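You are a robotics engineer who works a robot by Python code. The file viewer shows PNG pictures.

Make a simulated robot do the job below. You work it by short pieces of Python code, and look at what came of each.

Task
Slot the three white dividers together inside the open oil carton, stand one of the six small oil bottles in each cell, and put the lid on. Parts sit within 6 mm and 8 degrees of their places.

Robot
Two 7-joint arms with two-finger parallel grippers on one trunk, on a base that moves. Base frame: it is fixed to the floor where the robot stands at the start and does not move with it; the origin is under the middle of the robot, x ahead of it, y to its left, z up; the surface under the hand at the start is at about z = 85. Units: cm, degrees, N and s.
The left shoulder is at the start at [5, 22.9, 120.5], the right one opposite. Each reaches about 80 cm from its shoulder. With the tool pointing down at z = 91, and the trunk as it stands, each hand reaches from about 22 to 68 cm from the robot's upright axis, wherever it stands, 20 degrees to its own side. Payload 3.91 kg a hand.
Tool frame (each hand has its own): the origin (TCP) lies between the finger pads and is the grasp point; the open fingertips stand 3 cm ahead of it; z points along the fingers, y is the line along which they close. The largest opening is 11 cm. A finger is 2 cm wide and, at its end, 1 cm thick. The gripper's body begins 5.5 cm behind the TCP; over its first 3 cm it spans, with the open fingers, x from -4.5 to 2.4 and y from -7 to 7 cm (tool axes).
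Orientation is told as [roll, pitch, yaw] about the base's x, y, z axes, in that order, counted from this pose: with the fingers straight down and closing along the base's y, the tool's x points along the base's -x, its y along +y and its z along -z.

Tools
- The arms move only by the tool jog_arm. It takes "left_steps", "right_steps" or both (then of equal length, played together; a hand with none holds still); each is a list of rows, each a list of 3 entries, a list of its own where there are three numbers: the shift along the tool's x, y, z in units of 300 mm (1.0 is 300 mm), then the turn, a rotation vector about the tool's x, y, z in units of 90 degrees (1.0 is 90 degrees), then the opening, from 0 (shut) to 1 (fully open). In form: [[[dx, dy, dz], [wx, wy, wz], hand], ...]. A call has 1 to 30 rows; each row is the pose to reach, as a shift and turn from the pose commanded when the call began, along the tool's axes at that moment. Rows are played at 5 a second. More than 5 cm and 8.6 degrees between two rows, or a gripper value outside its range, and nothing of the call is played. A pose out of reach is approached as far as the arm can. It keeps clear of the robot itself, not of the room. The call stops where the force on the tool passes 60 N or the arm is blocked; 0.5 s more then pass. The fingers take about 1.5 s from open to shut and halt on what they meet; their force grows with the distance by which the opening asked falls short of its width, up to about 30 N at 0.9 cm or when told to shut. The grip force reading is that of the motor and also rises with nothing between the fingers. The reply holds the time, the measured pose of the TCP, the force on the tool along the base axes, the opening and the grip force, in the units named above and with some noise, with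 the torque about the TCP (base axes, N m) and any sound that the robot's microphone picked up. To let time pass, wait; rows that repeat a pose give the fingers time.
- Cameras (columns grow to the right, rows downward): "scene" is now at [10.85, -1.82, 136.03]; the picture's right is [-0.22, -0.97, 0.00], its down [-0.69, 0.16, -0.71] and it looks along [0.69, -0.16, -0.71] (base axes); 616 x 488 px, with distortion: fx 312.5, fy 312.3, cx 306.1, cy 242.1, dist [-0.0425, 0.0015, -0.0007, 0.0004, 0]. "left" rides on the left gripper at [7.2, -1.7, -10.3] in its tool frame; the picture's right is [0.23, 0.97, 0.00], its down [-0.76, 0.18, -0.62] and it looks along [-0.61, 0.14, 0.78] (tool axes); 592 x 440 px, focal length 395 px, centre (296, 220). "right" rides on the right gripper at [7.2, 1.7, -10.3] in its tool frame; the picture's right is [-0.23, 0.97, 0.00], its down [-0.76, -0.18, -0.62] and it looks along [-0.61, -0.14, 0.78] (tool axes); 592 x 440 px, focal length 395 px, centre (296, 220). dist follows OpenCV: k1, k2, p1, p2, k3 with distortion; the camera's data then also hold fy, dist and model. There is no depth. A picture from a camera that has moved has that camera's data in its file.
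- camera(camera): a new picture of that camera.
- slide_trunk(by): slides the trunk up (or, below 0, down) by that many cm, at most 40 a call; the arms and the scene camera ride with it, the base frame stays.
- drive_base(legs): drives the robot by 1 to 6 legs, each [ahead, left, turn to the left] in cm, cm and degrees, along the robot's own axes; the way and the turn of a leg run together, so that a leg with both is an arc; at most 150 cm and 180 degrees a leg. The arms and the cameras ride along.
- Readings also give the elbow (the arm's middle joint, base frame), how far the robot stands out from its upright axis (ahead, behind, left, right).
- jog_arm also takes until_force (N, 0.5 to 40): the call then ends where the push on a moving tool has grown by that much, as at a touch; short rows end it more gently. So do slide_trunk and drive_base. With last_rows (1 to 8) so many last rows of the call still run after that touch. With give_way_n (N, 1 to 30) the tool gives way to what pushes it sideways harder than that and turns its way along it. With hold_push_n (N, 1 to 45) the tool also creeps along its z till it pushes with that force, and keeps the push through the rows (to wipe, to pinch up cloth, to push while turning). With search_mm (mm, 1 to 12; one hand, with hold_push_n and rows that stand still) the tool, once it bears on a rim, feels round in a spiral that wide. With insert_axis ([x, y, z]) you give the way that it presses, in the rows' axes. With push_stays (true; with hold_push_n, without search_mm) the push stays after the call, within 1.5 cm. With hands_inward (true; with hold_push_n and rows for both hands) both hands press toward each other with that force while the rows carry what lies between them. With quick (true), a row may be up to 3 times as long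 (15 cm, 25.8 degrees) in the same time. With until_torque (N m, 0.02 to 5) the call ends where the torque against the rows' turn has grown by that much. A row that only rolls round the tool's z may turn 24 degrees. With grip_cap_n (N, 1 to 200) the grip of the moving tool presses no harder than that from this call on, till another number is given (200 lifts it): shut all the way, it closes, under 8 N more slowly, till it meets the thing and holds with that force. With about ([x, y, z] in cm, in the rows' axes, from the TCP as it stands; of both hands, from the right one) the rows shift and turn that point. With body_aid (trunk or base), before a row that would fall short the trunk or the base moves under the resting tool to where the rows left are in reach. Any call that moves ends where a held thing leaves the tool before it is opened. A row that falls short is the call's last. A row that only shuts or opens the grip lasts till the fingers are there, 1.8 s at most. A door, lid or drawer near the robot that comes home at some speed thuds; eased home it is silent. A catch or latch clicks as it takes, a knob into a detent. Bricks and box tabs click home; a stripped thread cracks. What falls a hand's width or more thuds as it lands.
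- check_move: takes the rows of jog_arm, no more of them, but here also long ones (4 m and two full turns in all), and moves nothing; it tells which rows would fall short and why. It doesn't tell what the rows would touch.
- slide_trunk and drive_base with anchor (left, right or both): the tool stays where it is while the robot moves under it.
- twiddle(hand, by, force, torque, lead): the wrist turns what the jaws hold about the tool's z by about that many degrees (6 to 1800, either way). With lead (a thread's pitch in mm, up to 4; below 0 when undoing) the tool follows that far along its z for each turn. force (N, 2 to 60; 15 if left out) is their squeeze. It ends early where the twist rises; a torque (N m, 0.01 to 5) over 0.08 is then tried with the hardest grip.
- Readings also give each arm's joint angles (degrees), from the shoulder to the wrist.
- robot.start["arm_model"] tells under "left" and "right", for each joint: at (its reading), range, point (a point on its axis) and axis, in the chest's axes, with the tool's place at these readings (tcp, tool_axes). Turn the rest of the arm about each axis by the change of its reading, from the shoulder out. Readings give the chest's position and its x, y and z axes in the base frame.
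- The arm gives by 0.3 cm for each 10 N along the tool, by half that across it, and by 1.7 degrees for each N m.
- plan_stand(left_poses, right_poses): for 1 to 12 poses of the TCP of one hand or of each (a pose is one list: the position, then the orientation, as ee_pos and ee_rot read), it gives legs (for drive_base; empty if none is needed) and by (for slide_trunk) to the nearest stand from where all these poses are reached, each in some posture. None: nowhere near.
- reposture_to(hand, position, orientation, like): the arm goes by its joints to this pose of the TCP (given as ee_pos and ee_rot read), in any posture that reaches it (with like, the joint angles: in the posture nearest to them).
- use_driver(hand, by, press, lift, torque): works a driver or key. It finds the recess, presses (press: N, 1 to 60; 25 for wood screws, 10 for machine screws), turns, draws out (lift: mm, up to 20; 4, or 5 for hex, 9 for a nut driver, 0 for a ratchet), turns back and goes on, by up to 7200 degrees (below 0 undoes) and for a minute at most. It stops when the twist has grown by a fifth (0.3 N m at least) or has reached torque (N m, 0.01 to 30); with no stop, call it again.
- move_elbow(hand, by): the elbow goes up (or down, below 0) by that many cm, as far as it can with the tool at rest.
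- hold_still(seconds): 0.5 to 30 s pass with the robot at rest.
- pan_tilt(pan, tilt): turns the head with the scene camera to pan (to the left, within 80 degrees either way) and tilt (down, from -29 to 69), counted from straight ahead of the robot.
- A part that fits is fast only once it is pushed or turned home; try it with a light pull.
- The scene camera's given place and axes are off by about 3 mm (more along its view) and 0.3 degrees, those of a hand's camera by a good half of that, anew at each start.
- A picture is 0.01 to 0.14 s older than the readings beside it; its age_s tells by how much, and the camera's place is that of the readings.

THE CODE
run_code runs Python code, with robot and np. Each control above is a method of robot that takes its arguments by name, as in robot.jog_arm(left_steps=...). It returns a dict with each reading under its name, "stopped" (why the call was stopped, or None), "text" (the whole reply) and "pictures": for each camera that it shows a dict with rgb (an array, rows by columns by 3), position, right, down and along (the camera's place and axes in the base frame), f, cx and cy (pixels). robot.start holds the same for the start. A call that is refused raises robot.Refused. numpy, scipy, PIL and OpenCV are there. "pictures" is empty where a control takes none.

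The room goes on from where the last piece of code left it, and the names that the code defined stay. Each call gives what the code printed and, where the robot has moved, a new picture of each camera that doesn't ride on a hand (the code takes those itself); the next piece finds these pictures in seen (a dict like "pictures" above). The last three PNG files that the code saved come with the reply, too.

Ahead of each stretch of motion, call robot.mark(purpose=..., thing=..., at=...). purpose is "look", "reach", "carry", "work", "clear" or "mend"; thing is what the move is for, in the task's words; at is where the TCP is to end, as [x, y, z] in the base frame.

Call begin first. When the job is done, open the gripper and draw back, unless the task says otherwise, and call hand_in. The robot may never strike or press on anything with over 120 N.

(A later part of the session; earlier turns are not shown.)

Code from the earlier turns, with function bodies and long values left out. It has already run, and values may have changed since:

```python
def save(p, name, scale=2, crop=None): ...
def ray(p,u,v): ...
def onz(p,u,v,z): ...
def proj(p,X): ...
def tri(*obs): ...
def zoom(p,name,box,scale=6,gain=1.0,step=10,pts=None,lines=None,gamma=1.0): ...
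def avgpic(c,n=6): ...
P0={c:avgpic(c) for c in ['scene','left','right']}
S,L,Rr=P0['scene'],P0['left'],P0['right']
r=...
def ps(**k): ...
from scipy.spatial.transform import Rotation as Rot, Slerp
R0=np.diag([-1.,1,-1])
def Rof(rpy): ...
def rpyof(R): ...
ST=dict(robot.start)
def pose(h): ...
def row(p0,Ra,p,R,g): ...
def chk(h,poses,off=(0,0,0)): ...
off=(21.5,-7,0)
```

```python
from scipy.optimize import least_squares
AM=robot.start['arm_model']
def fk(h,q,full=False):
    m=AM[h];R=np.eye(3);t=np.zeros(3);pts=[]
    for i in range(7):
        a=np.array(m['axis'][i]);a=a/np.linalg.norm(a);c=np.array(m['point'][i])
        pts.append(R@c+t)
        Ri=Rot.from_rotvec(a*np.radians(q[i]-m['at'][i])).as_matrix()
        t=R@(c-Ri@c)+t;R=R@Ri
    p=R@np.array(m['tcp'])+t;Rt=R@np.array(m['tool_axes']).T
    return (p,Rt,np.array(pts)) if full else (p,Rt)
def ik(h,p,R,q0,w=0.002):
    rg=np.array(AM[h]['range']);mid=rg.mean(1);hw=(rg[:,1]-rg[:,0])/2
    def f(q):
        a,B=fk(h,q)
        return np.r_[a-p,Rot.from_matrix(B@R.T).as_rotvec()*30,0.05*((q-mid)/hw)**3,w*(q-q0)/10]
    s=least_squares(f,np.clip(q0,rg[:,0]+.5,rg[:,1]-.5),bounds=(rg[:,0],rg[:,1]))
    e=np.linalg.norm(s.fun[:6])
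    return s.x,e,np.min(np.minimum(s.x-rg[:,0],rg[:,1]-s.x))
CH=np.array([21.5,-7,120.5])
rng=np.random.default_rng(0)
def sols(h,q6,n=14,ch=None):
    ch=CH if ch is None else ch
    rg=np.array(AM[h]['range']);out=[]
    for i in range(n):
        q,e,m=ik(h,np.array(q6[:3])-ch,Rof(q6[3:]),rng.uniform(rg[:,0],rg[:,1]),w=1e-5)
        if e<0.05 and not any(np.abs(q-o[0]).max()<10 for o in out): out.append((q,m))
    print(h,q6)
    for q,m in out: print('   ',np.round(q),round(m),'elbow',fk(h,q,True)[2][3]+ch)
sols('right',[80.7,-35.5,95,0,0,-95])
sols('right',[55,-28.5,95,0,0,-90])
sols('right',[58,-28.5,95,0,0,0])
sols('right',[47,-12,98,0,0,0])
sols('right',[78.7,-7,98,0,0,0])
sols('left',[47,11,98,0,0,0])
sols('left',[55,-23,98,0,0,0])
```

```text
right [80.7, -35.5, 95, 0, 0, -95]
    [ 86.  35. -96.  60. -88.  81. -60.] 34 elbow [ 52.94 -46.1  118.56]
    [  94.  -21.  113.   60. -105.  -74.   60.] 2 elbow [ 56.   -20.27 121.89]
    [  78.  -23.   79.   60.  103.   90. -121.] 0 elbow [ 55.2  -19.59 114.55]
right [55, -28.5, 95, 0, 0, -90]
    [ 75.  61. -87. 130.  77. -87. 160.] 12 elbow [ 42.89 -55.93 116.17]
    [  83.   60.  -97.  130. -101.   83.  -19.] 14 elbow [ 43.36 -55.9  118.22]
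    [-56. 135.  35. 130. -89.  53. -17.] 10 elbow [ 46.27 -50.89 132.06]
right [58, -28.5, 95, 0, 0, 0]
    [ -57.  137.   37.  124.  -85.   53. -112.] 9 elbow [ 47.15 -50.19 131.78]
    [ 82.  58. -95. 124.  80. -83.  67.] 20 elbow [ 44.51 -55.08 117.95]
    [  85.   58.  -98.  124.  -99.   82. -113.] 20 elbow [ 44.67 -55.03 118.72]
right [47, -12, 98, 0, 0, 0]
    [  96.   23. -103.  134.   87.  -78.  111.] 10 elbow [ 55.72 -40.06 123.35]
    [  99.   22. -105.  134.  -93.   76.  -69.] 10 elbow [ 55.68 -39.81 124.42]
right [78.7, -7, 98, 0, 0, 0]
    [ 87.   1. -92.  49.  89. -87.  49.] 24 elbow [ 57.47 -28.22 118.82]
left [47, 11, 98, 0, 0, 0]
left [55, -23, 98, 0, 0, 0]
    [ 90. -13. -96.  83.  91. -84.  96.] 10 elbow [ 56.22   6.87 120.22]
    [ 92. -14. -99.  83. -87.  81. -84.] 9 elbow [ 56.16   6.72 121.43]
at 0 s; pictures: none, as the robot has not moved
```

```python
QN={'right':np.array([86,35,-96,90,-90,81,-80.]),'left':np.array([92,20,-96,90,-87,81,-100.])}
tests={'right':[[80.7,-35.5,94.5,0,0,-95],[80.7,-35.5,110,0,0,-95],[55,-28.5,94.5,0,0,-90],[58,-31,110,0,0,0],[52,-34,98,0,0,0],[47.3,-12.3,98,0,0,0],[47.3,-12.3,113,0,0,0],[47,0,98,0,0,0],[47.5,11,98,0,0,0],[78.7,-7,98,0,0,0],[78.7,-7,113,0,0,0],[58,-9,88.5,0,0,0],[55,-39,98,0,0,0]],
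'left':[[47.5,11,98,0,0,0],[47.5,11,113,0,0,0],[47,0,98,0,0,0],[52,-23,98,0,0,0],[58,-23,113,0,0,0],[78.7,-7,98,0,0,0],[58,12,88.5,0,0,0],[55,-18,98,0,0,0]]}
for ch in [(21.5,-7,120.5),(20,-7,120.5),(19,-7,120.5),(20,-9,120.5),(20,-5,120.5)]:
    print(ch)
    for h in tests:
        o=[]
        for q6 in tests[h]:
            q,e,m=ik(h,np.array(q6[:3])-np.array(ch),Rof(q6[3:]),QN[h],w=1e-4)
            o.append('%d%s/%d'%(m,'!' if e>0.1 else '',q[3]))
        print('  ',h,o)
```

```text
(21.5, -7, 120.5)
   right ['34/59', '22/58', '13/130', '21/122', '6/137', '9/134', '14/129', '21/114', '3/89', '23/49', '19/43', '38/105', '15/128']
   left ['0!/143', '3/140', '7/136', '8/88', '9/73', '23/49', '24/119', '18/94']
(20, -7, 120.5)
   right ['33/52', '21/51', '17/126', '21/119', '9/134', '12/131', '16/127', '22/112', '4/87', '20/41', '16/34', '39/102', '18/125']
   left ['1/142', '6/137', '9/134', '9/85', '9/69', '20/41', '27/116', '18/91']
(19, -7, 120.5)
   right ['33/47', '21/46', '19/124', '22/117', '12/131', '13/130', '18/125', '23/110', '4/86', '17/34', '13/25', '39/100', '20/123']
   left ['3/140', '8/135', '11/132', '9/83', '8/67', '17/34', '30/113', '18/89']
(20, -9, 120.5)
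   right ['33/53', '22/52', '17/126', '23/119', '9/134', '15/128', '19/124', '19/108', '0/82', '15/35', '11/26', '37/100', '17/126']
   left ['0/143', '5/138', '7/136', '12/90', '12/75', '24/45', '27/116', '22/95']
(20, -5, 120.5)
   right ['33/51', '21/50', '16/127', '20/119', '10/133', '9/134', '14/129', '26/116', '7/92', '24/45', '19/39', '38/105', '19/124']
   left ['2/141', '7/136', '12/131', '5/80', '4/64', '15/35', '28/115', '15/87']
at 0 s; pictures: none, as the robot has not moved
```

```python
def upd(r,show=True):
    for k,v in r.items():
        if k not in('pictures',): ST[k]=v
    if show: print(r['text'])
    return r
robot.mark(purpose='reach',thing='long white divider',at=[60.4,-37.5,121])
r=upd(robot.drive_base(legs=[[20,-6.5,0]]))
```

```text
clock: 2.1
left_ee_pos: [61.7, -4.47, 113.61]
left_ee_rot: [0.0, 0.0, -0.1]
left_ft_force: [-0.1, -0.1, 0.3]
left_moment: [-0.02, 0.02, -0.01]
left_opening: 11.01
left_grip_force: 0.1
left_joint angles: [102.8, 18.2, -83.5, 95.9, -76.6, 99.0, -100.6]
left_elbow: [54.21, 24.42, 127.01]
right_ee_pos: [60.3, -37.63, 121.07]
right_ee_rot: [-0.1, 0.0, -0.2]
right_ft_force: [0.0, 0.1, -0.9]
right_moment: [0.01, 0.01, 0.05]
right_opening: 10.99
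right_grip_force: 0.1
right_joint angles: [-19.2, 132.8, 31.5, 102.6, -49.8, 86.6, -149.5]
right_elbow: [33.87, -51.35, 140.42]
trunk travel left (down, up): [-42.5, 7.8]
robot x, y, heading: [19.97, -6.21, -0.4]
stands out: [46.1, 29.5, 36.4, 52.4]
chest position: [19.95, -6.48, 120.48]
chest axes: [[1.0, -0.0012, 0.0003], [0.0012, 1.0, -0.0001], [-0.0003, 0.0001, 1.0]]
head pan, tilt: [-12.9, 45.0]
at 2 s; pictures: scene
```

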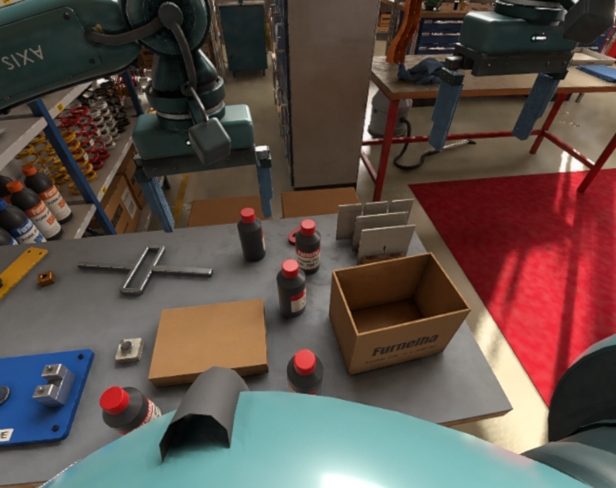

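```python
P1={c:avgpic(c,8) for c in ['scene','left','right']}
for c in P1: print(c,P1[c]['position'],P1[c]['along'])
zoom(P1['scene'],'s.png',(322,190,478,380),7,gamma=0.8)
save(P1['left'],'l.png',2)
save(P1['right'],'r.png',2)
```

```text
scene [ 30.81  -8.27 136.03] [ 0.69 -0.16 -0.71]
left [ 54.32  -6.07 123.96] [ 0.61  0.14 -0.78]
right [ 53.06 -35.77 131.43] [ 0.61 -0.14 -0.78]
at 2 s; pictures: s.png, l.png, r.png
```

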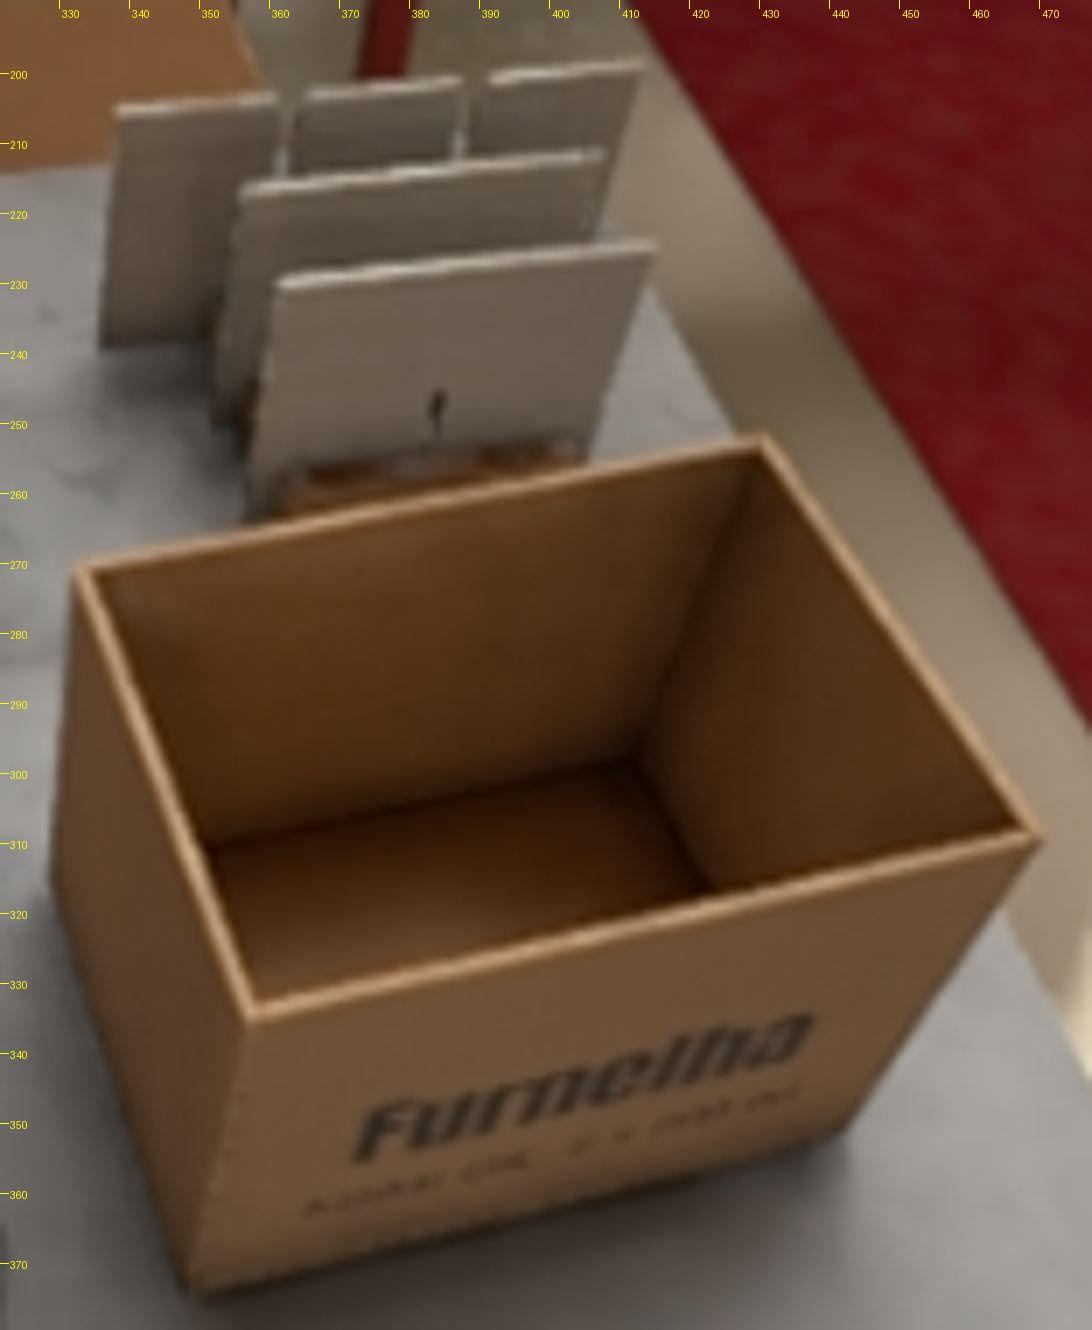

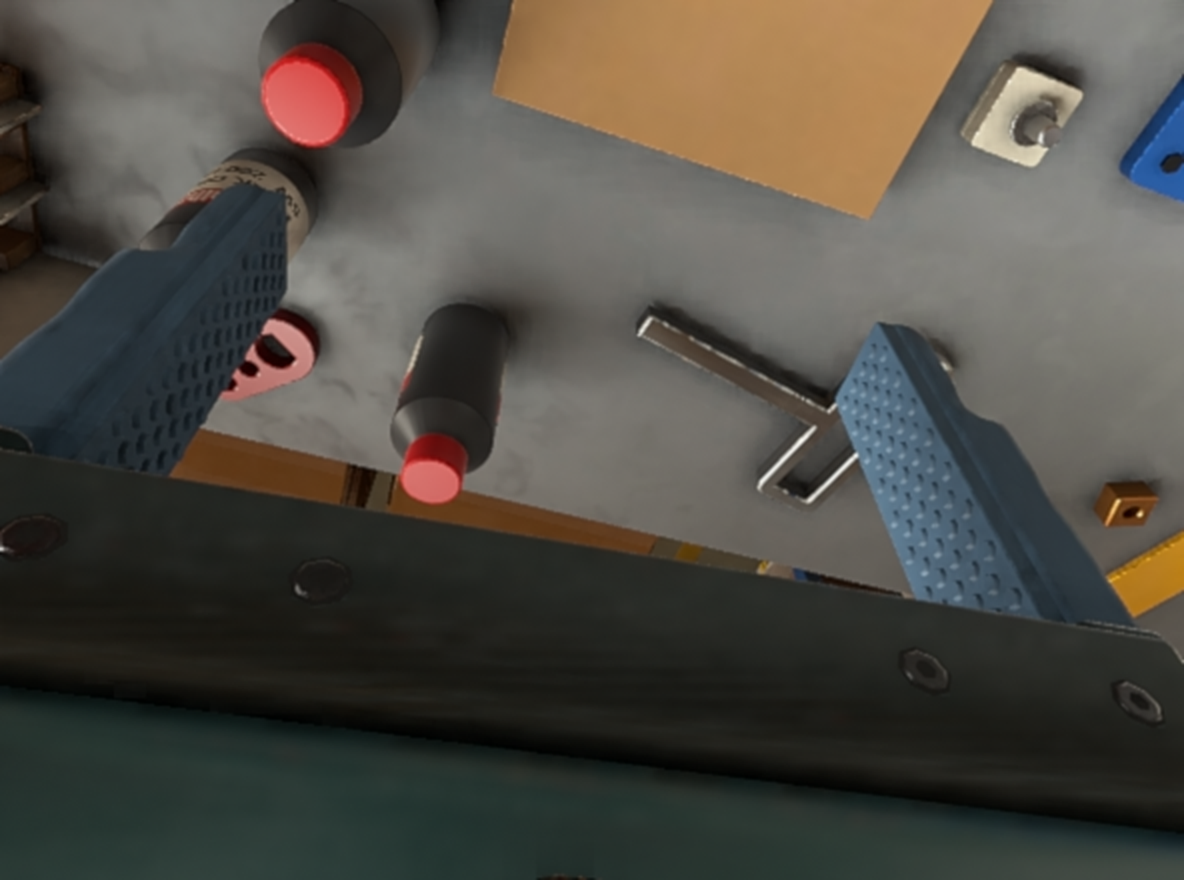

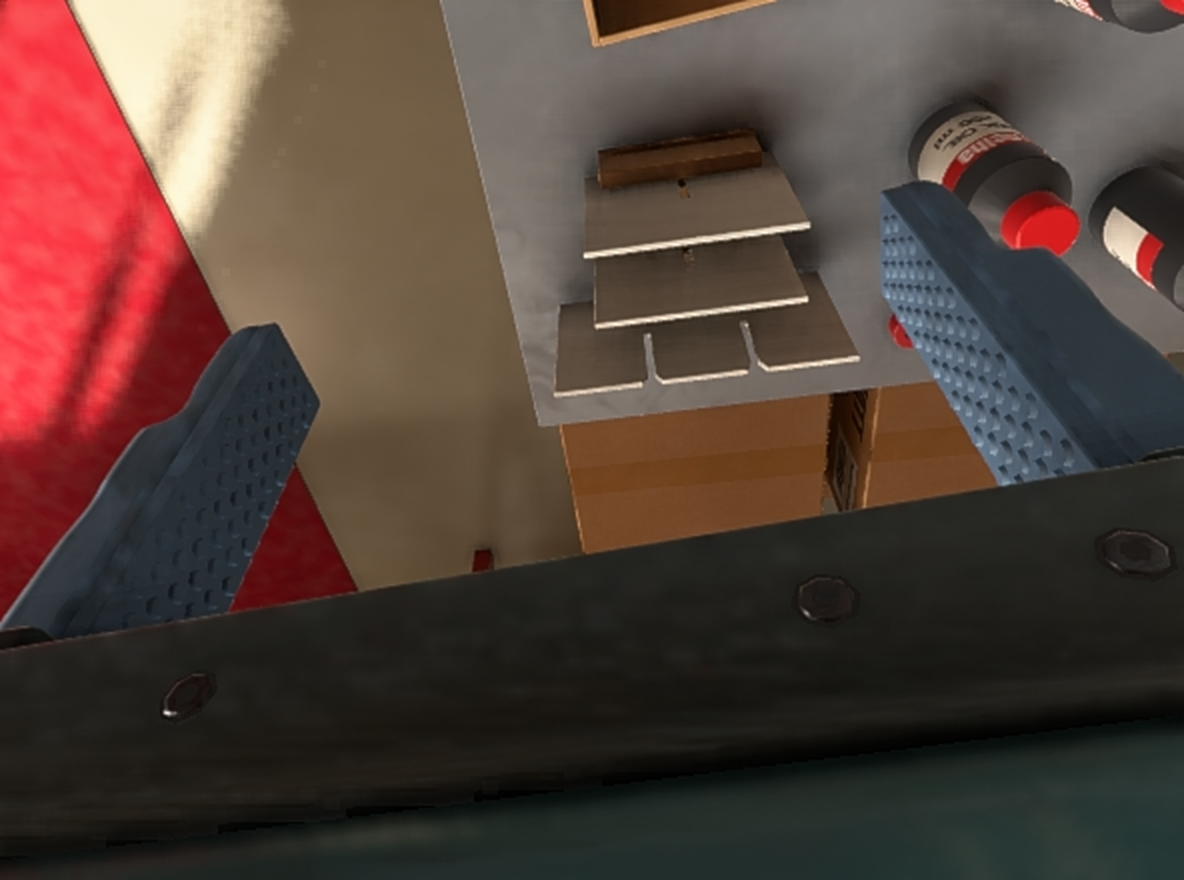

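```python
zoom(P1['right'],'r.png',(262,0,442,220),6,gamma=0.8)
zoom(P1['left'],'l.png',(120,0,600,270),3,gamma=0.8,step=20)
zoom(P1['scene'],'s.png',(70,195,335,425),5,gamma=0.8)
```

```text
at 2 s; pictures: r.png, l.png, s.png
```

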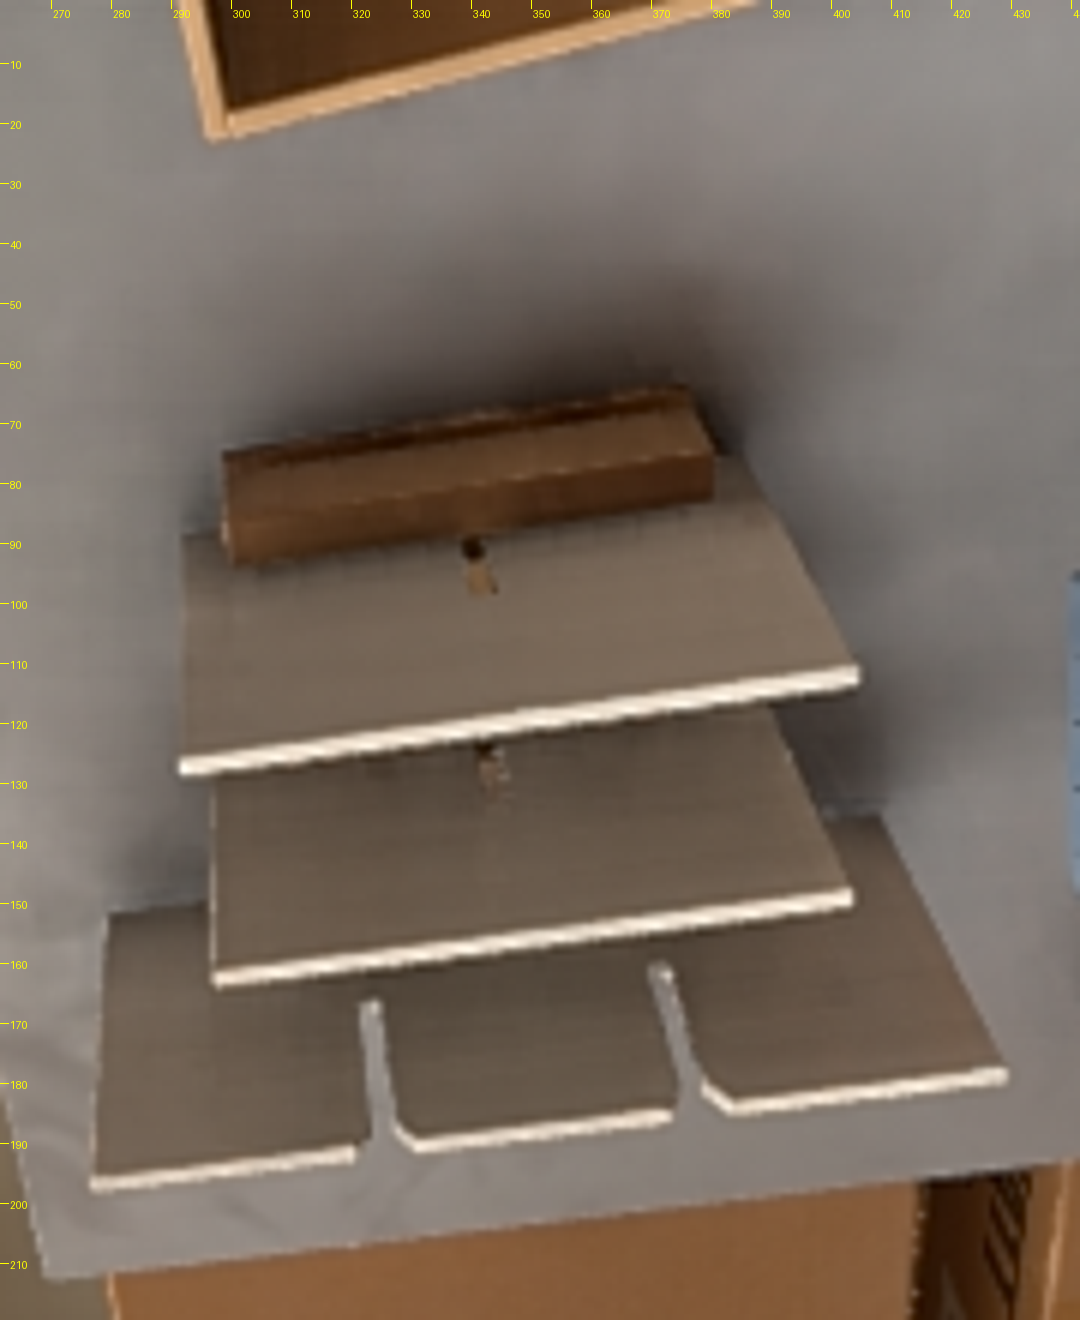

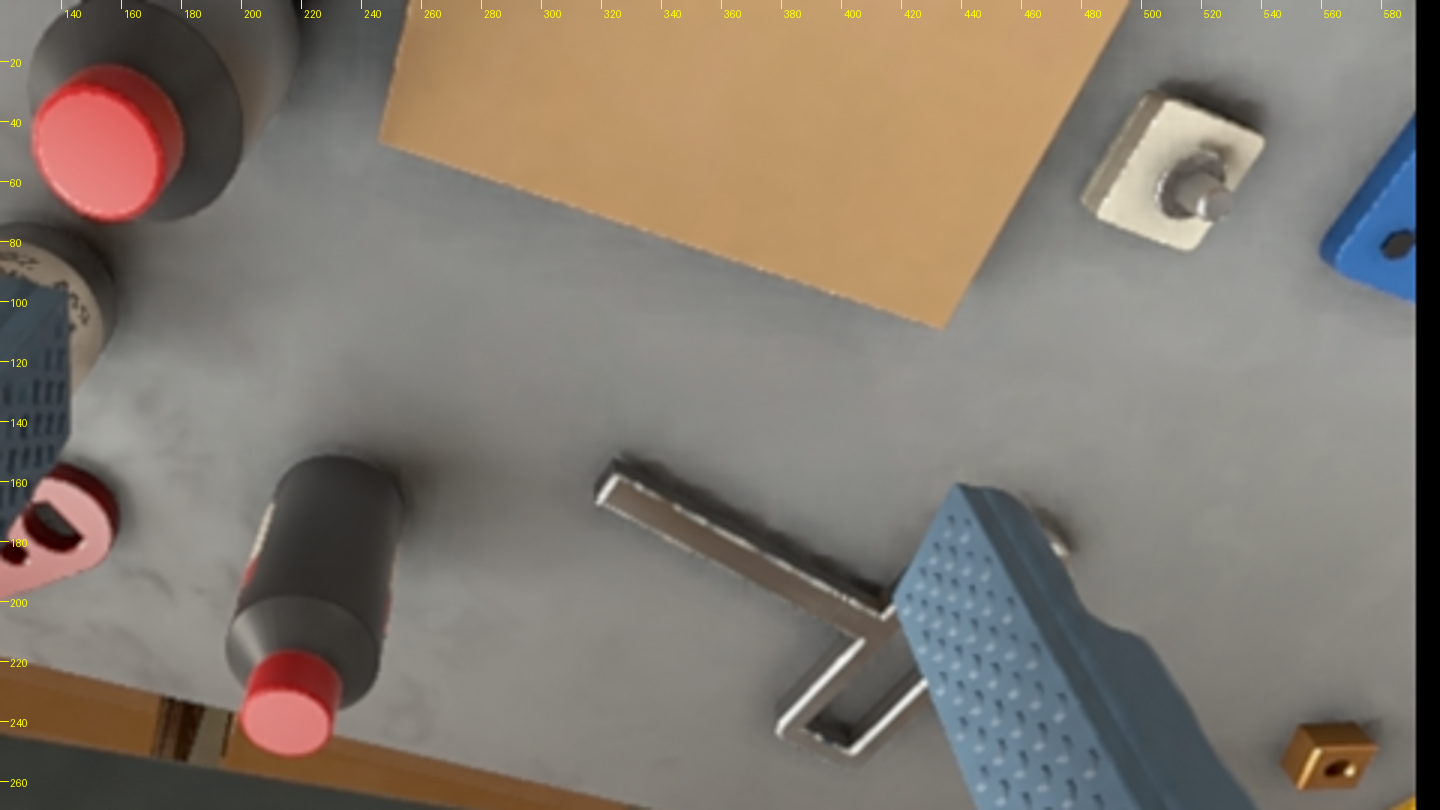

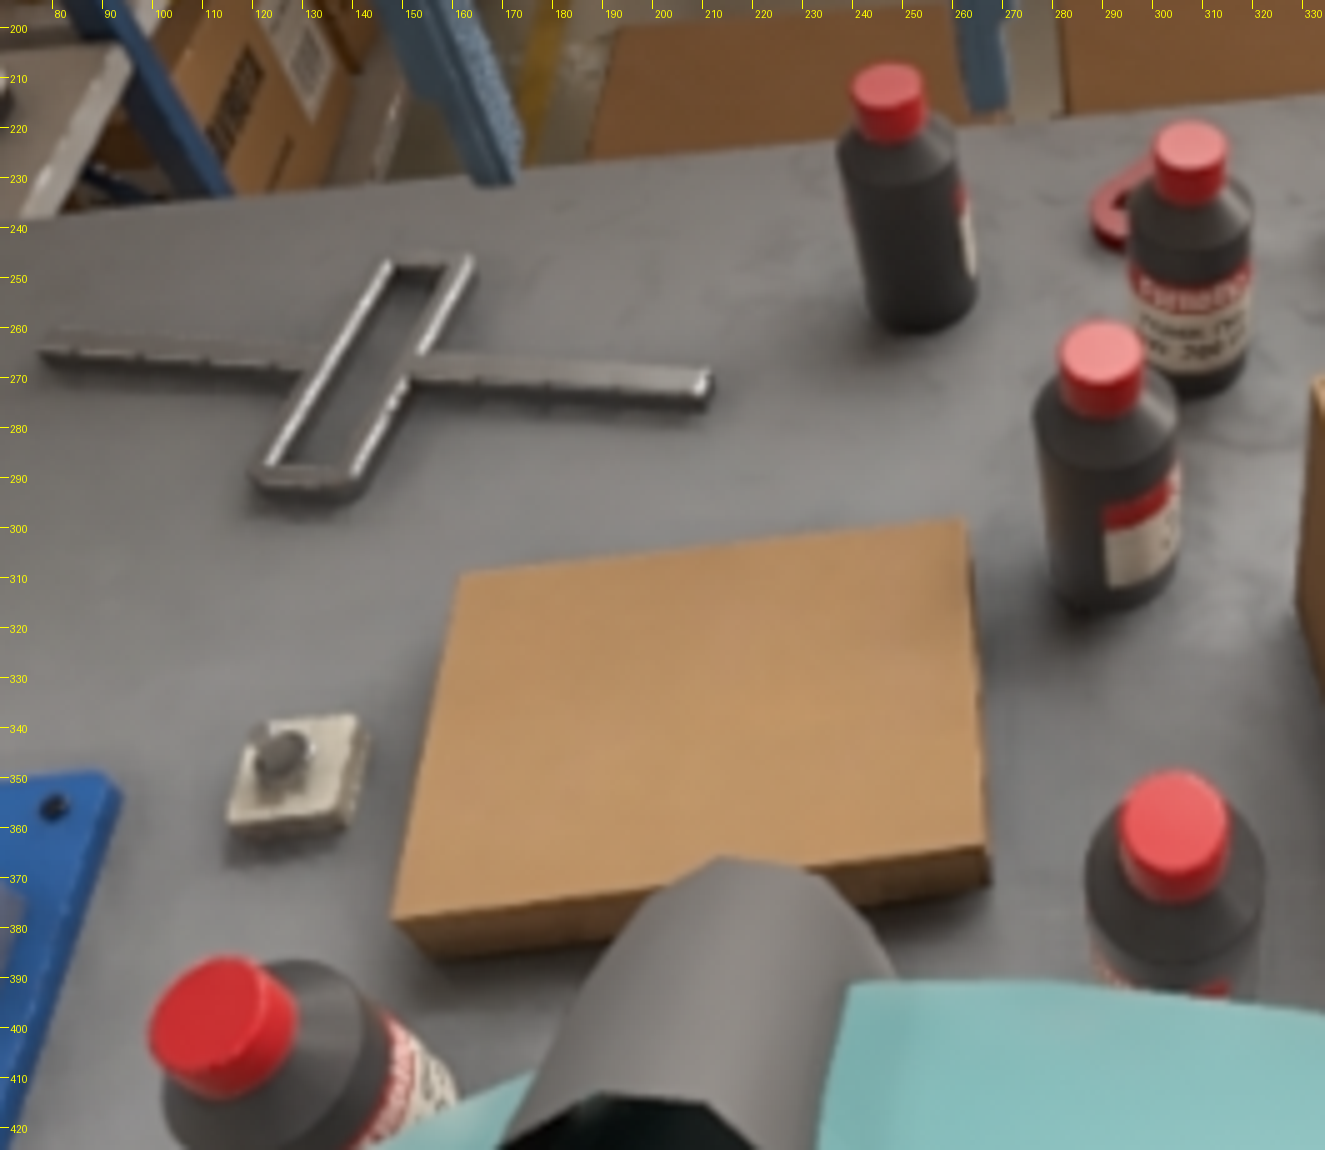

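```python
V={'S0':('scene',P0['scene']),'L0':('left',P0['left']),'R0':('right',P0['right']),'S1':('scene',P1['scene']),'L1':('left',P1['left']),'R1':('right',P1['right'])}
OBS={
'S0':dict(cNL=(353.9,229.2),cNR=(440.2,214.7),cFR=(411.8,181.5),cFL=(334.8,191.5),cbNL=(347.5,275.3),cbNR=(421.8,260.3),lNR=(284.1,263),lNL=(193.3,273),lFL=(199.3,230.3),lFR=(279.3,222.8),lbNR=(284.5,272.8),
  b1=(315.2,243.4),b2=(246.2,255),b3=(175.3,265.6),b4=(302.3,189.8),b5=(315.2,164.3),d1L=(358.6,170.4),d1R=(401.7,167.5),d2L=(354,162.2),d2R=(396.3,158.7),d3L=(339.3,154.8),d3R=(401.2,150.4)),
'R0':dict(cNL=(440.4,94.2),cNR=(247.8,136.5),cFR=(279.6,231.7),cFL=(441.8,202),cbNL=(406,50.5),cbNR=(258,85.7),d1R=(278.3,275.8),b1=(530.6,55.8)),
'L0':dict(lNR=(177.3,113.5),lNL=(353.7,164.5),lFL=(313.5,249),lFR=(163.5,212.3),lbNR=(185.3,100.5),b1=(72.5,89.5),b2=(247.5,125.3),b3=(396.3,160.5),cbNL=(48,33.5)),
'S1':dict(cNL=(357.1,335.6),cNR=(470.5,309.4),cFR=(431.1,251.4),cFL=(331.9,270.4),cbNL=(348.1,375.2),cbNR=(442.4,351.6),d1L=(361.4,230.2),d1R=(415.4,224.4),d2L=(356.2,216.8),d2R=(407.9,211.5),d3L=(338.1,205.4),d3R=(413.6,198.6),d3bL=(335.6,239.4),
  lNL=(147.5,378.3),lNR=(266.5,363.3),lFR=(262.5,298.1),lFL=(161.3,309.3),lbNR=(267.9,371.5),b1=(304.3,358.5),b3=(111.1,397.1),b4=(289.7,264.5),b5=(307.5,223.5),b6=(246.9,211.5)),
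'L1':dict(lFR=(245.8,46.8),lFL=(434.5,109.2),b4=(152.2,50.2),b6=(215.2,240.2)),
'R1':dict(cFR=(295.8,23.3),d1R=(291.5,127.5),d1L=(404.7,112),d2R=(297,162.8),d2L=(403.7,149),d3R=(276.7,197.2),d3L=(429.3,178.7),d3bR=(279.3,151.7),d3bL=(408.3,135.3),b5=(522.5,113)),
}
G=dict(zt=85,cx=55,cy=-28.5,cyaw=0,cL=17.5,cW=12,cz=97.7,lx=58,ly=1.5,lyaw=-5,lL=18.2,lW=12.5,lz=88,bz=97.2,
 b1x=47.3,b1y=-12.3,b2x=47,b2y=0,b3x=47.5,b3y=11,b4x=64,b4y=-13,b5x=73,b5y=-18,b6x=78.7,b6y=-7,
 d1x=72.5,d1y=-35,d1yaw=-5,d2x=76.5,d2y=-35,d2yaw=-5,d3x=80.5,d3y=-35.5,d3yaw=-5,dz=94.2,dzb=85.4,sL=11,dL=17)
def rz(a): a=np.radians(a);return np.array([[np.cos(a),-np.sin(a),0],[np.sin(a),np.cos(a),0],[0,0,1]])
def loc(x,y,yaw,dx,dy,z): return np.array([x,y,0])+rz(yaw)@np.array([dx,dy,z])
def points(g):
    o={}
    for n,sx,sy in [('NL',-1,1),('NR',-1,-1),('FL',1,1),('FR',1,-1)]:
        o['c'+n]=loc(g['cx'],g['cy'],g['cyaw'],sx*g['cW']/2,sy*g['cL']/2,g['cz']);o['cb'+n]=o['c'+n]*[1,1,0]+[0,0,g['zt']]
        o['l'+n]=loc(g['lx'],g['ly'],g['lyaw'],sx*g['lW']/2,sy*g['lL']/2,g['lz']);o['lb'+n]=o['l'+n]*[1,1,0]+[0,0,g['zt']]
    for i in range(1,7): o['b%d'%i]=np.array([g['b%dx'%i],g['b%dy'%i],g['bz']])
    for i in (1,2,3):
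        Ln=g['dL'] if i==3 else g['sL']
        for n,s in (('L',1),('R',-1)):
            o['d%d%s'%(i,n)]=loc(g['d%dx'%i],g['d%dy'%i],g['d%dyaw'%i],0,s*Ln/2,g['dz'])
            o['d%db%s'%(i,n)]=loc(g['d%dx'%i],g['d%dy'%i],g['d%dyaw'%i],-0.15,s*Ln/2,g['dzb'])
    return o
def fix(p,c):
    q=dict(p);A=np.stack([p['right'],p['down'],p['along']],1)
    U,_,Wt=np.linalg.svd(A);A=U@Wt
    q['position']=p['position']+A@c[:3]
    B=A@Rot.from_rotvec(np.radians(c[3:6])).as_matrix()
    q['right'],q['down'],q['along']=B.T
    return q
SIG={'scene':np.array([.3,.3,.5,.3,.3,.3]),'left':np.array([.18,.18,.3,.18,.18,.18]),'right':np.array([.18,.18,.3,.18,.18,.18])}
CAL={c:np.zeros(6) for c in SIG}
def BA(verbose=True):
    keys=list(G);vs=list(OBS);n=len(keys)
    x0=np.r_[[G[k] for k in keys],np.concatenate([CAL[c] for c in SIG]),np.zeros(6*len(vs))]
    def un(x): return dict(zip(keys,x[:n])),{c:x[n+6*i:n+6*i+6] for i,c in enumerate(SIG)},{v:x[n+18+6*i:n+24+6*i] for i,v in enumerate(vs)}
    def f(x,det=False):
        g,cal,dv=un(x);pt=points(g);res=[];D={}
        for v in vs:
            c,p=V[v];q=fix(p,cal[c]+dv[v]);ks=list(OBS[v])
            e=proj(q,[pt[k] for k in ks])-np.array([OBS[v][k] for k in ks]);res.append(e.ravel()/0.5);D[v]=dict(zip(ks,np.round(e,1).tolist()))
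            res.append(dv[v]/np.array([.03,.03,.03,.04,.04,.04]))
        for c in SIG: res.append(cal[c]/SIG[c])
        res.append((x[:n]-x0[:n])/50)
        return D if det else np.concatenate(res)
    s=least_squares(f,x0,loss='soft_l1',f_scale=2.0)
    g,cal,dv=un(s.x);G.update(g);CAL.update(cal)
    sd=np.sqrt(np.diag(np.linalg.inv(s.jac.T@s.jac)))
    if verbose:
        print('cost',s.cost,len(s.fun));print({k:(round(float(g[k]),2),round(float(sd[i]),2)) for i,k in enumerate(keys)})
        for i,c in enumerate(SIG): print(c,cal[c],sd[n+6*i:n+6*i+6])
        for v,d in f(s.x,True).items(): print(v,dv[v],{k:e for k,e in d.items() if max(map(abs,e))>0.7})
BA()
```

```text
cost 25.307818875198375 245
{'zt': (84.93, 0.23), 'cx': (54.37, 0.18), 'cy': (-28.48, 0.16), 'cyaw': (0.21, 0.14), 'cL': (17.3, 0.05), 'cW': (11.68, 0.05), 'cz': (98.14, 0.21), 'lx': (59.05, 0.18), 'ly': (1.36, 0.16), 'lyaw': (-4.81, 0.13), 'lL': (18.26, 0.06), 'lW': (12.55, 0.05), 'lz': (88.14, 0.22), 'bz': (97.35, 0.21), 'b1x': (47.32, 0.18), 'b1y': (-12.34, 0.15), 'b2x': (47.23, 0.18), 'b2y': (-0.3, 0.15), 'b3x': (47.53, 0.18), 'b3y': (11.32, 0.17), 'b4x': (63.46, 0.18), 'b4y': (-13.58, 0.15), 'b5x': (72.44, 0.2), 'b5y': (-18.8, 0.16), 'b6x': (78.91, 0.21), 'b6y': (-7.99, 0.16), 'd1x': (70.24, 0.2), 'd1y': (-34.37, 0.16), 'd1yaw': (-4.97, 0.37), 'd2x': (74.22, 0.2), 'd2y': (-34.71, 0.17), 'd2yaw': (-4.82, 0.42), 'd3x': (78.21, 0.21), 'd3y': (-35.07, 0.17), 'd3yaw': (-5.12, 0.26), 'dz': (95.43, 0.23), 'dzb': (85.44, 0.27), 'sL': (10.96, 0.06), 'dL': (16.61, 0.08)}
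scene [ 0.54  0.29 -0.57 -0.01 -0.04  0.02] [0.19 0.16 0.22 0.12 0.12 0.1 ]
left [-0.02 -0.05 -0.09 -0.05 -0.11 -0.06] [0.15 0.14 0.22 0.13 0.13 0.11]
right [0.23 0.15 0.23 0.06 0.14 0.2 ] [0.16 0.15 0.22 0.12 0.13 0.12]
S0 [ 0.    0.   -0.   -0.01  0.    0.01] {'cbNR': [0.2, 0.8]}
R0 [ 0.   -0.    0.    0.01  0.01 -0.  ] {}
L0 [ 0.    0.01 -0.   -0.01 -0.   -0.  ] {}
S1 [ 0.    0.    0.    0.01 -0.01 -0.01] {'b5': [0.7, 0.9]}
L1 [-0.   -0.01  0.    0.01 -0.   -0.  ] {}
R1 [ 0.    0.01 -0.   -0.01 -0.    0.01] {}
at 2 s; pictures: none, as the robot has not moved
```

```python
CH=np.array([19.95,-6.48,120.5])
qa=np.array(ST['right_joint angles'])
tgt=[78.2,-35.07,108,0,0,-95]
qb,e,m=ik('right',np.array(tgt[:3])-CH,Rof(tgt[3:]),QN['right'],w=1e-4)
print(qb,e,m)
for s in np.linspace(0,1,11):
    p,R,pts=fk('right',qa+(qb-qa)*s,True);print(round(s,1),p+CH,rpyof(R),pts[3]+CH)
chk('right',[tgt])
chk('right',[[78.2,-35.07,108,0,0,-95],[78.2,-35.07,95,0,0,-95],[78.2,-35.07,110,0,0,-95],[54.4,-28.5,110,0,0,-90],[54.4,-28.5,95,0,0,-90]])
```

```text
[ 103.75   36.7  -103.07   63.64  -78.06   90.66  -59.24] 4.395959724927534e-05 24.3390050742463
0.0 [ 60.36 -37.5  121.03] [-0.01  0.06 -0.01] [ 33.74 -51.42 140.56]
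0.1 [ 59.67 -46.09 121.67] [  6.63  -2.79 -22.53] [ 28.94 -54.98 137.63]
0.2 [ 58.34 -52.63 119.56] [ 14.29   0.75 -41.72] [ 25.76 -57.73 133.18]
0.3 [ 57.79 -56.31 115.3 ] [ 19.19   9.08 -56.23] [ 24.65 -59.54 127.94]
0.4 [ 58.78 -56.85 110.14] [ 19.82  19.01 -66.54] [ 25.75 -60.35 122.81]
0.5 [ 61.31 -54.58 105.45] [ 16.25  27.45 -74.15] [ 28.84 -60.14 118.63]
0.6 [ 64.79 -50.3  102.21] [  9.62  31.98 -80.27] [ 33.38 -58.96 116.1 ]
0.7 [ 68.49 -45.18 100.83] [  2.3   31.18 -85.02] [ 38.61 -56.86 115.66]
0.8 [ 71.99 -40.38 101.29] [ -2.88  24.86 -88.18] [ 43.69 -53.97 117.4 ]
0.9 [ 75.2  -36.85 103.59] [ -4.04  13.89 -90.74] [ 47.81 -50.41 121.09]
1.0 [ 78.2  -35.07 108.  ] [  0.   0. -95.] [ 50.34 -46.34 126.24]
right every row is in reach
right right hand would fall short: row 2, 3 (row 2: joint 1, 2 at its end (1 is at the shoulder); short by 11.9 cm and 0.0 degrees; another posture of the arm reaches the last pose; with body_aid the robot looks for a place from which the rows are in reach)
at 2 s; pictures: scene
```

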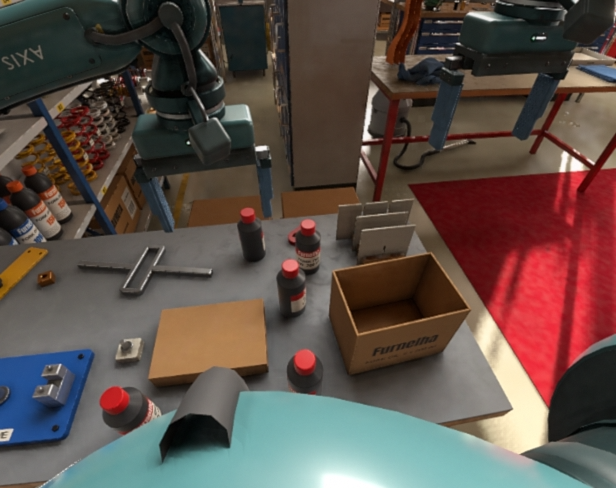

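```python
tgt=[77.5,-35.0,114,0,0,-95]
qb,e,m=ik('right',np.array(tgt[:3])-CH,Rof(tgt[3:]),np.array([95,40,-98,60,-84,88,-60.]),w=1e-2)
print(qb,e,m)
for s in np.linspace(0,1,11):
    p,R,pts=fk('right',qa+(qb-qa)*s,True);print(round(s,1),p+CH,rpyof(R),pts[3]+CH)
robot.mark(purpose='reach',thing='long white divider',at=tgt[:3])
try:
    r=upd(robot.reposture_to(hand='right',position=tgt[:3],orientation=tgt[3:],like=[float(x) for x in qb]))
    Q=avgpic('right',8);V['R2']=('right',Q);save(Q,'r.png',2)
except robot.Refused as e: print('refused',e)
```

```text
[107.54  36.25 -98.14  62.18 -78.59  98.62 -59.21] 9.352419333511617e-05 16.38020126632334
0.0 [ 60.36 -37.5  121.03] [-0.01  0.06 -0.01] [ 33.74 -51.42 140.56]
0.1 [ 59.52 -46.08 122.14] [  6.51  -2.97 -22.35] [ 28.82 -54.99 137.65]
0.2 [ 58.06 -52.62 120.48] [ 14.29   0.43 -41.33] [ 25.59 -57.73 133.18]
0.3 [ 57.44 -56.35 116.66] [ 19.44   8.73 -55.54] [ 24.52 -59.54 127.92]
0.4 [ 58.47 -57.   111.97] [ 20.41  18.74 -65.39] [ 25.73 -60.35 122.81]
0.5 [ 61.11 -54.88 107.82] [ 17.2   27.34 -72.47] [ 28.97 -60.13 118.76]
0.6 [ 64.74 -50.78 105.21] [ 10.8   32.06 -78.18] [ 33.65 -58.93 116.47]
0.7 [ 68.57 -45.76 104.53] [  3.41  31.4  -82.87] [ 38.95 -56.8  116.36]
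0.8 [ 72.07 -40.94 105.78] [ -2.12  25.08 -86.4 ] [ 43.96 -53.87 118.51]
0.9 [ 75.07 -37.2  108.88] [ -3.72  13.99 -89.69] [ 47.86 -50.26 122.62]
1.0 [ 77.5 -35.  114. ] [  0.   0. -95.] [ 49.99 -46.11 128.11]
clock: 7.0
left_ee_pos: [61.74, -4.48, 113.61]
left_ee_rot: [0.0, 0.0, -0.1]
left_ft_force: [-0.1, -0.8, -0.1]
left_moment: [0.03, -0.02, 0.02]
left_opening: 11.01
left_grip_force: 0.0
left_joint angles: [102.9, 18.2, -83.4, 95.8, -76.6, 99.1, -100.6]
left_elbow: [54.21, 24.42, 127.01]
right_ee_pos: [77.54, -34.98, 114.04]
right_ee_rot: [0.0, -0.1, -94.9]
right_ft_force: [-0.4, -0.4, -1.0]
right_moment: [0.02, -0.02, -0.02]
right_opening: 10.99
right_grip_force: 0.2
right_joint angles: [106.9, 36.2, -96.8, 62.1, -79.5, 99.4, -59.2]
right_elbow: [50.21, -45.99, 127.86]
trunk travel left (down, up): [-42.5, 7.8]
robot x, y, heading: [20.0, -6.22, -0.4]
stands out: [64.6, 29.5, 36.4, 45.9]
chest position: [20.0, -6.5, 120.43]
chest axes: [[1.0, -0.0012, 0.0001], [0.0012, 1.0, 0.0], [-0.0001, 0.0, 1.0]]
head pan, tilt: [-12.9, 45.0]
at 7 s; pictures: scene, r.png
```

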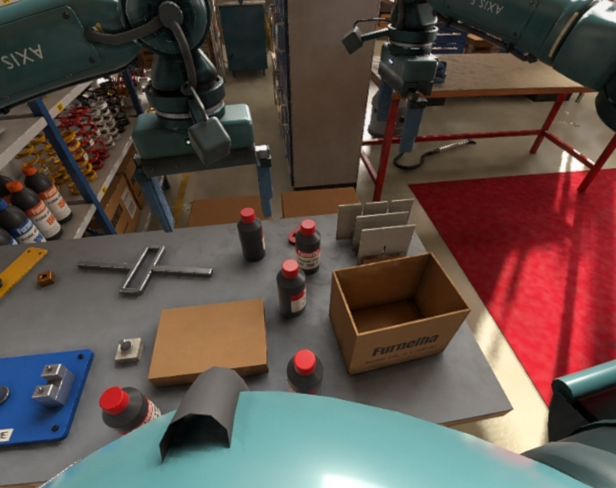

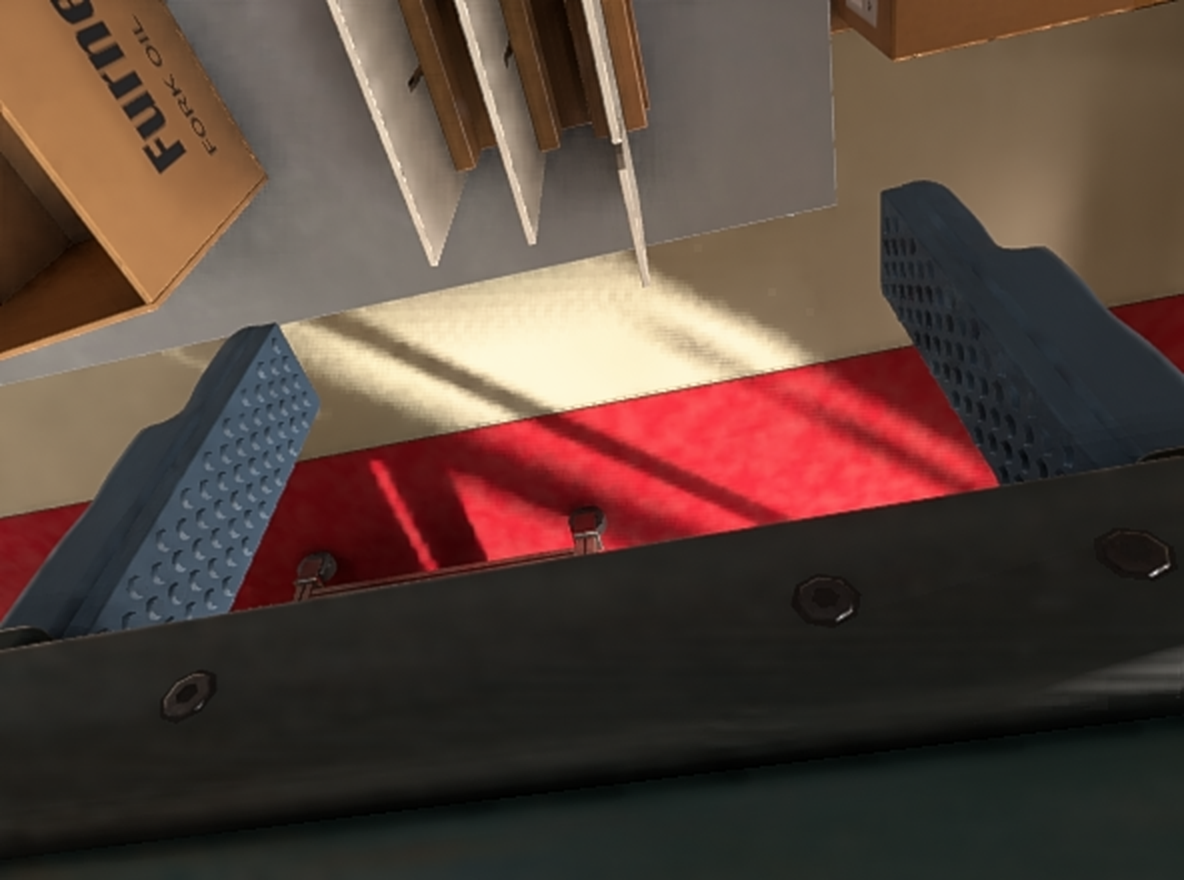

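```python
def C(v): return fix(V[v][1],CAL[V[v][0]])
pt=points(G)
ks=['cFR','cbFR','d1R','d2R','d3R','d1bR','d2bR','d3bR']
print(dict(zip(ks,proj(C('R2'),[pt[k] for k in ks]).round(1).tolist())))
zoom(Q,'r.png',(150,0,340,160),7,gamma=0.8,pts=proj(C('R2'),[pt[k] for k in ks]))
zoom(Q,'r2.png',(0,30,160,190),7,gamma=0.8,pts=proj(C('R2'),[pt[k] for k in ks]))
```

```text
{'cFR': [82.7, 155.6], 'cbFR': [137.8, 90.8], 'd1R': [219.6, 134.5], 'd2R': [268.2, 123.7], 'd3R': [324.8, 145.1], 'd1bR': [233.3, 89.2], 'd2bR': [272.2, 80.0], 'd3bR': [317.6, 98.4]}
at 7 s; pictures: r.png, r2.png
```

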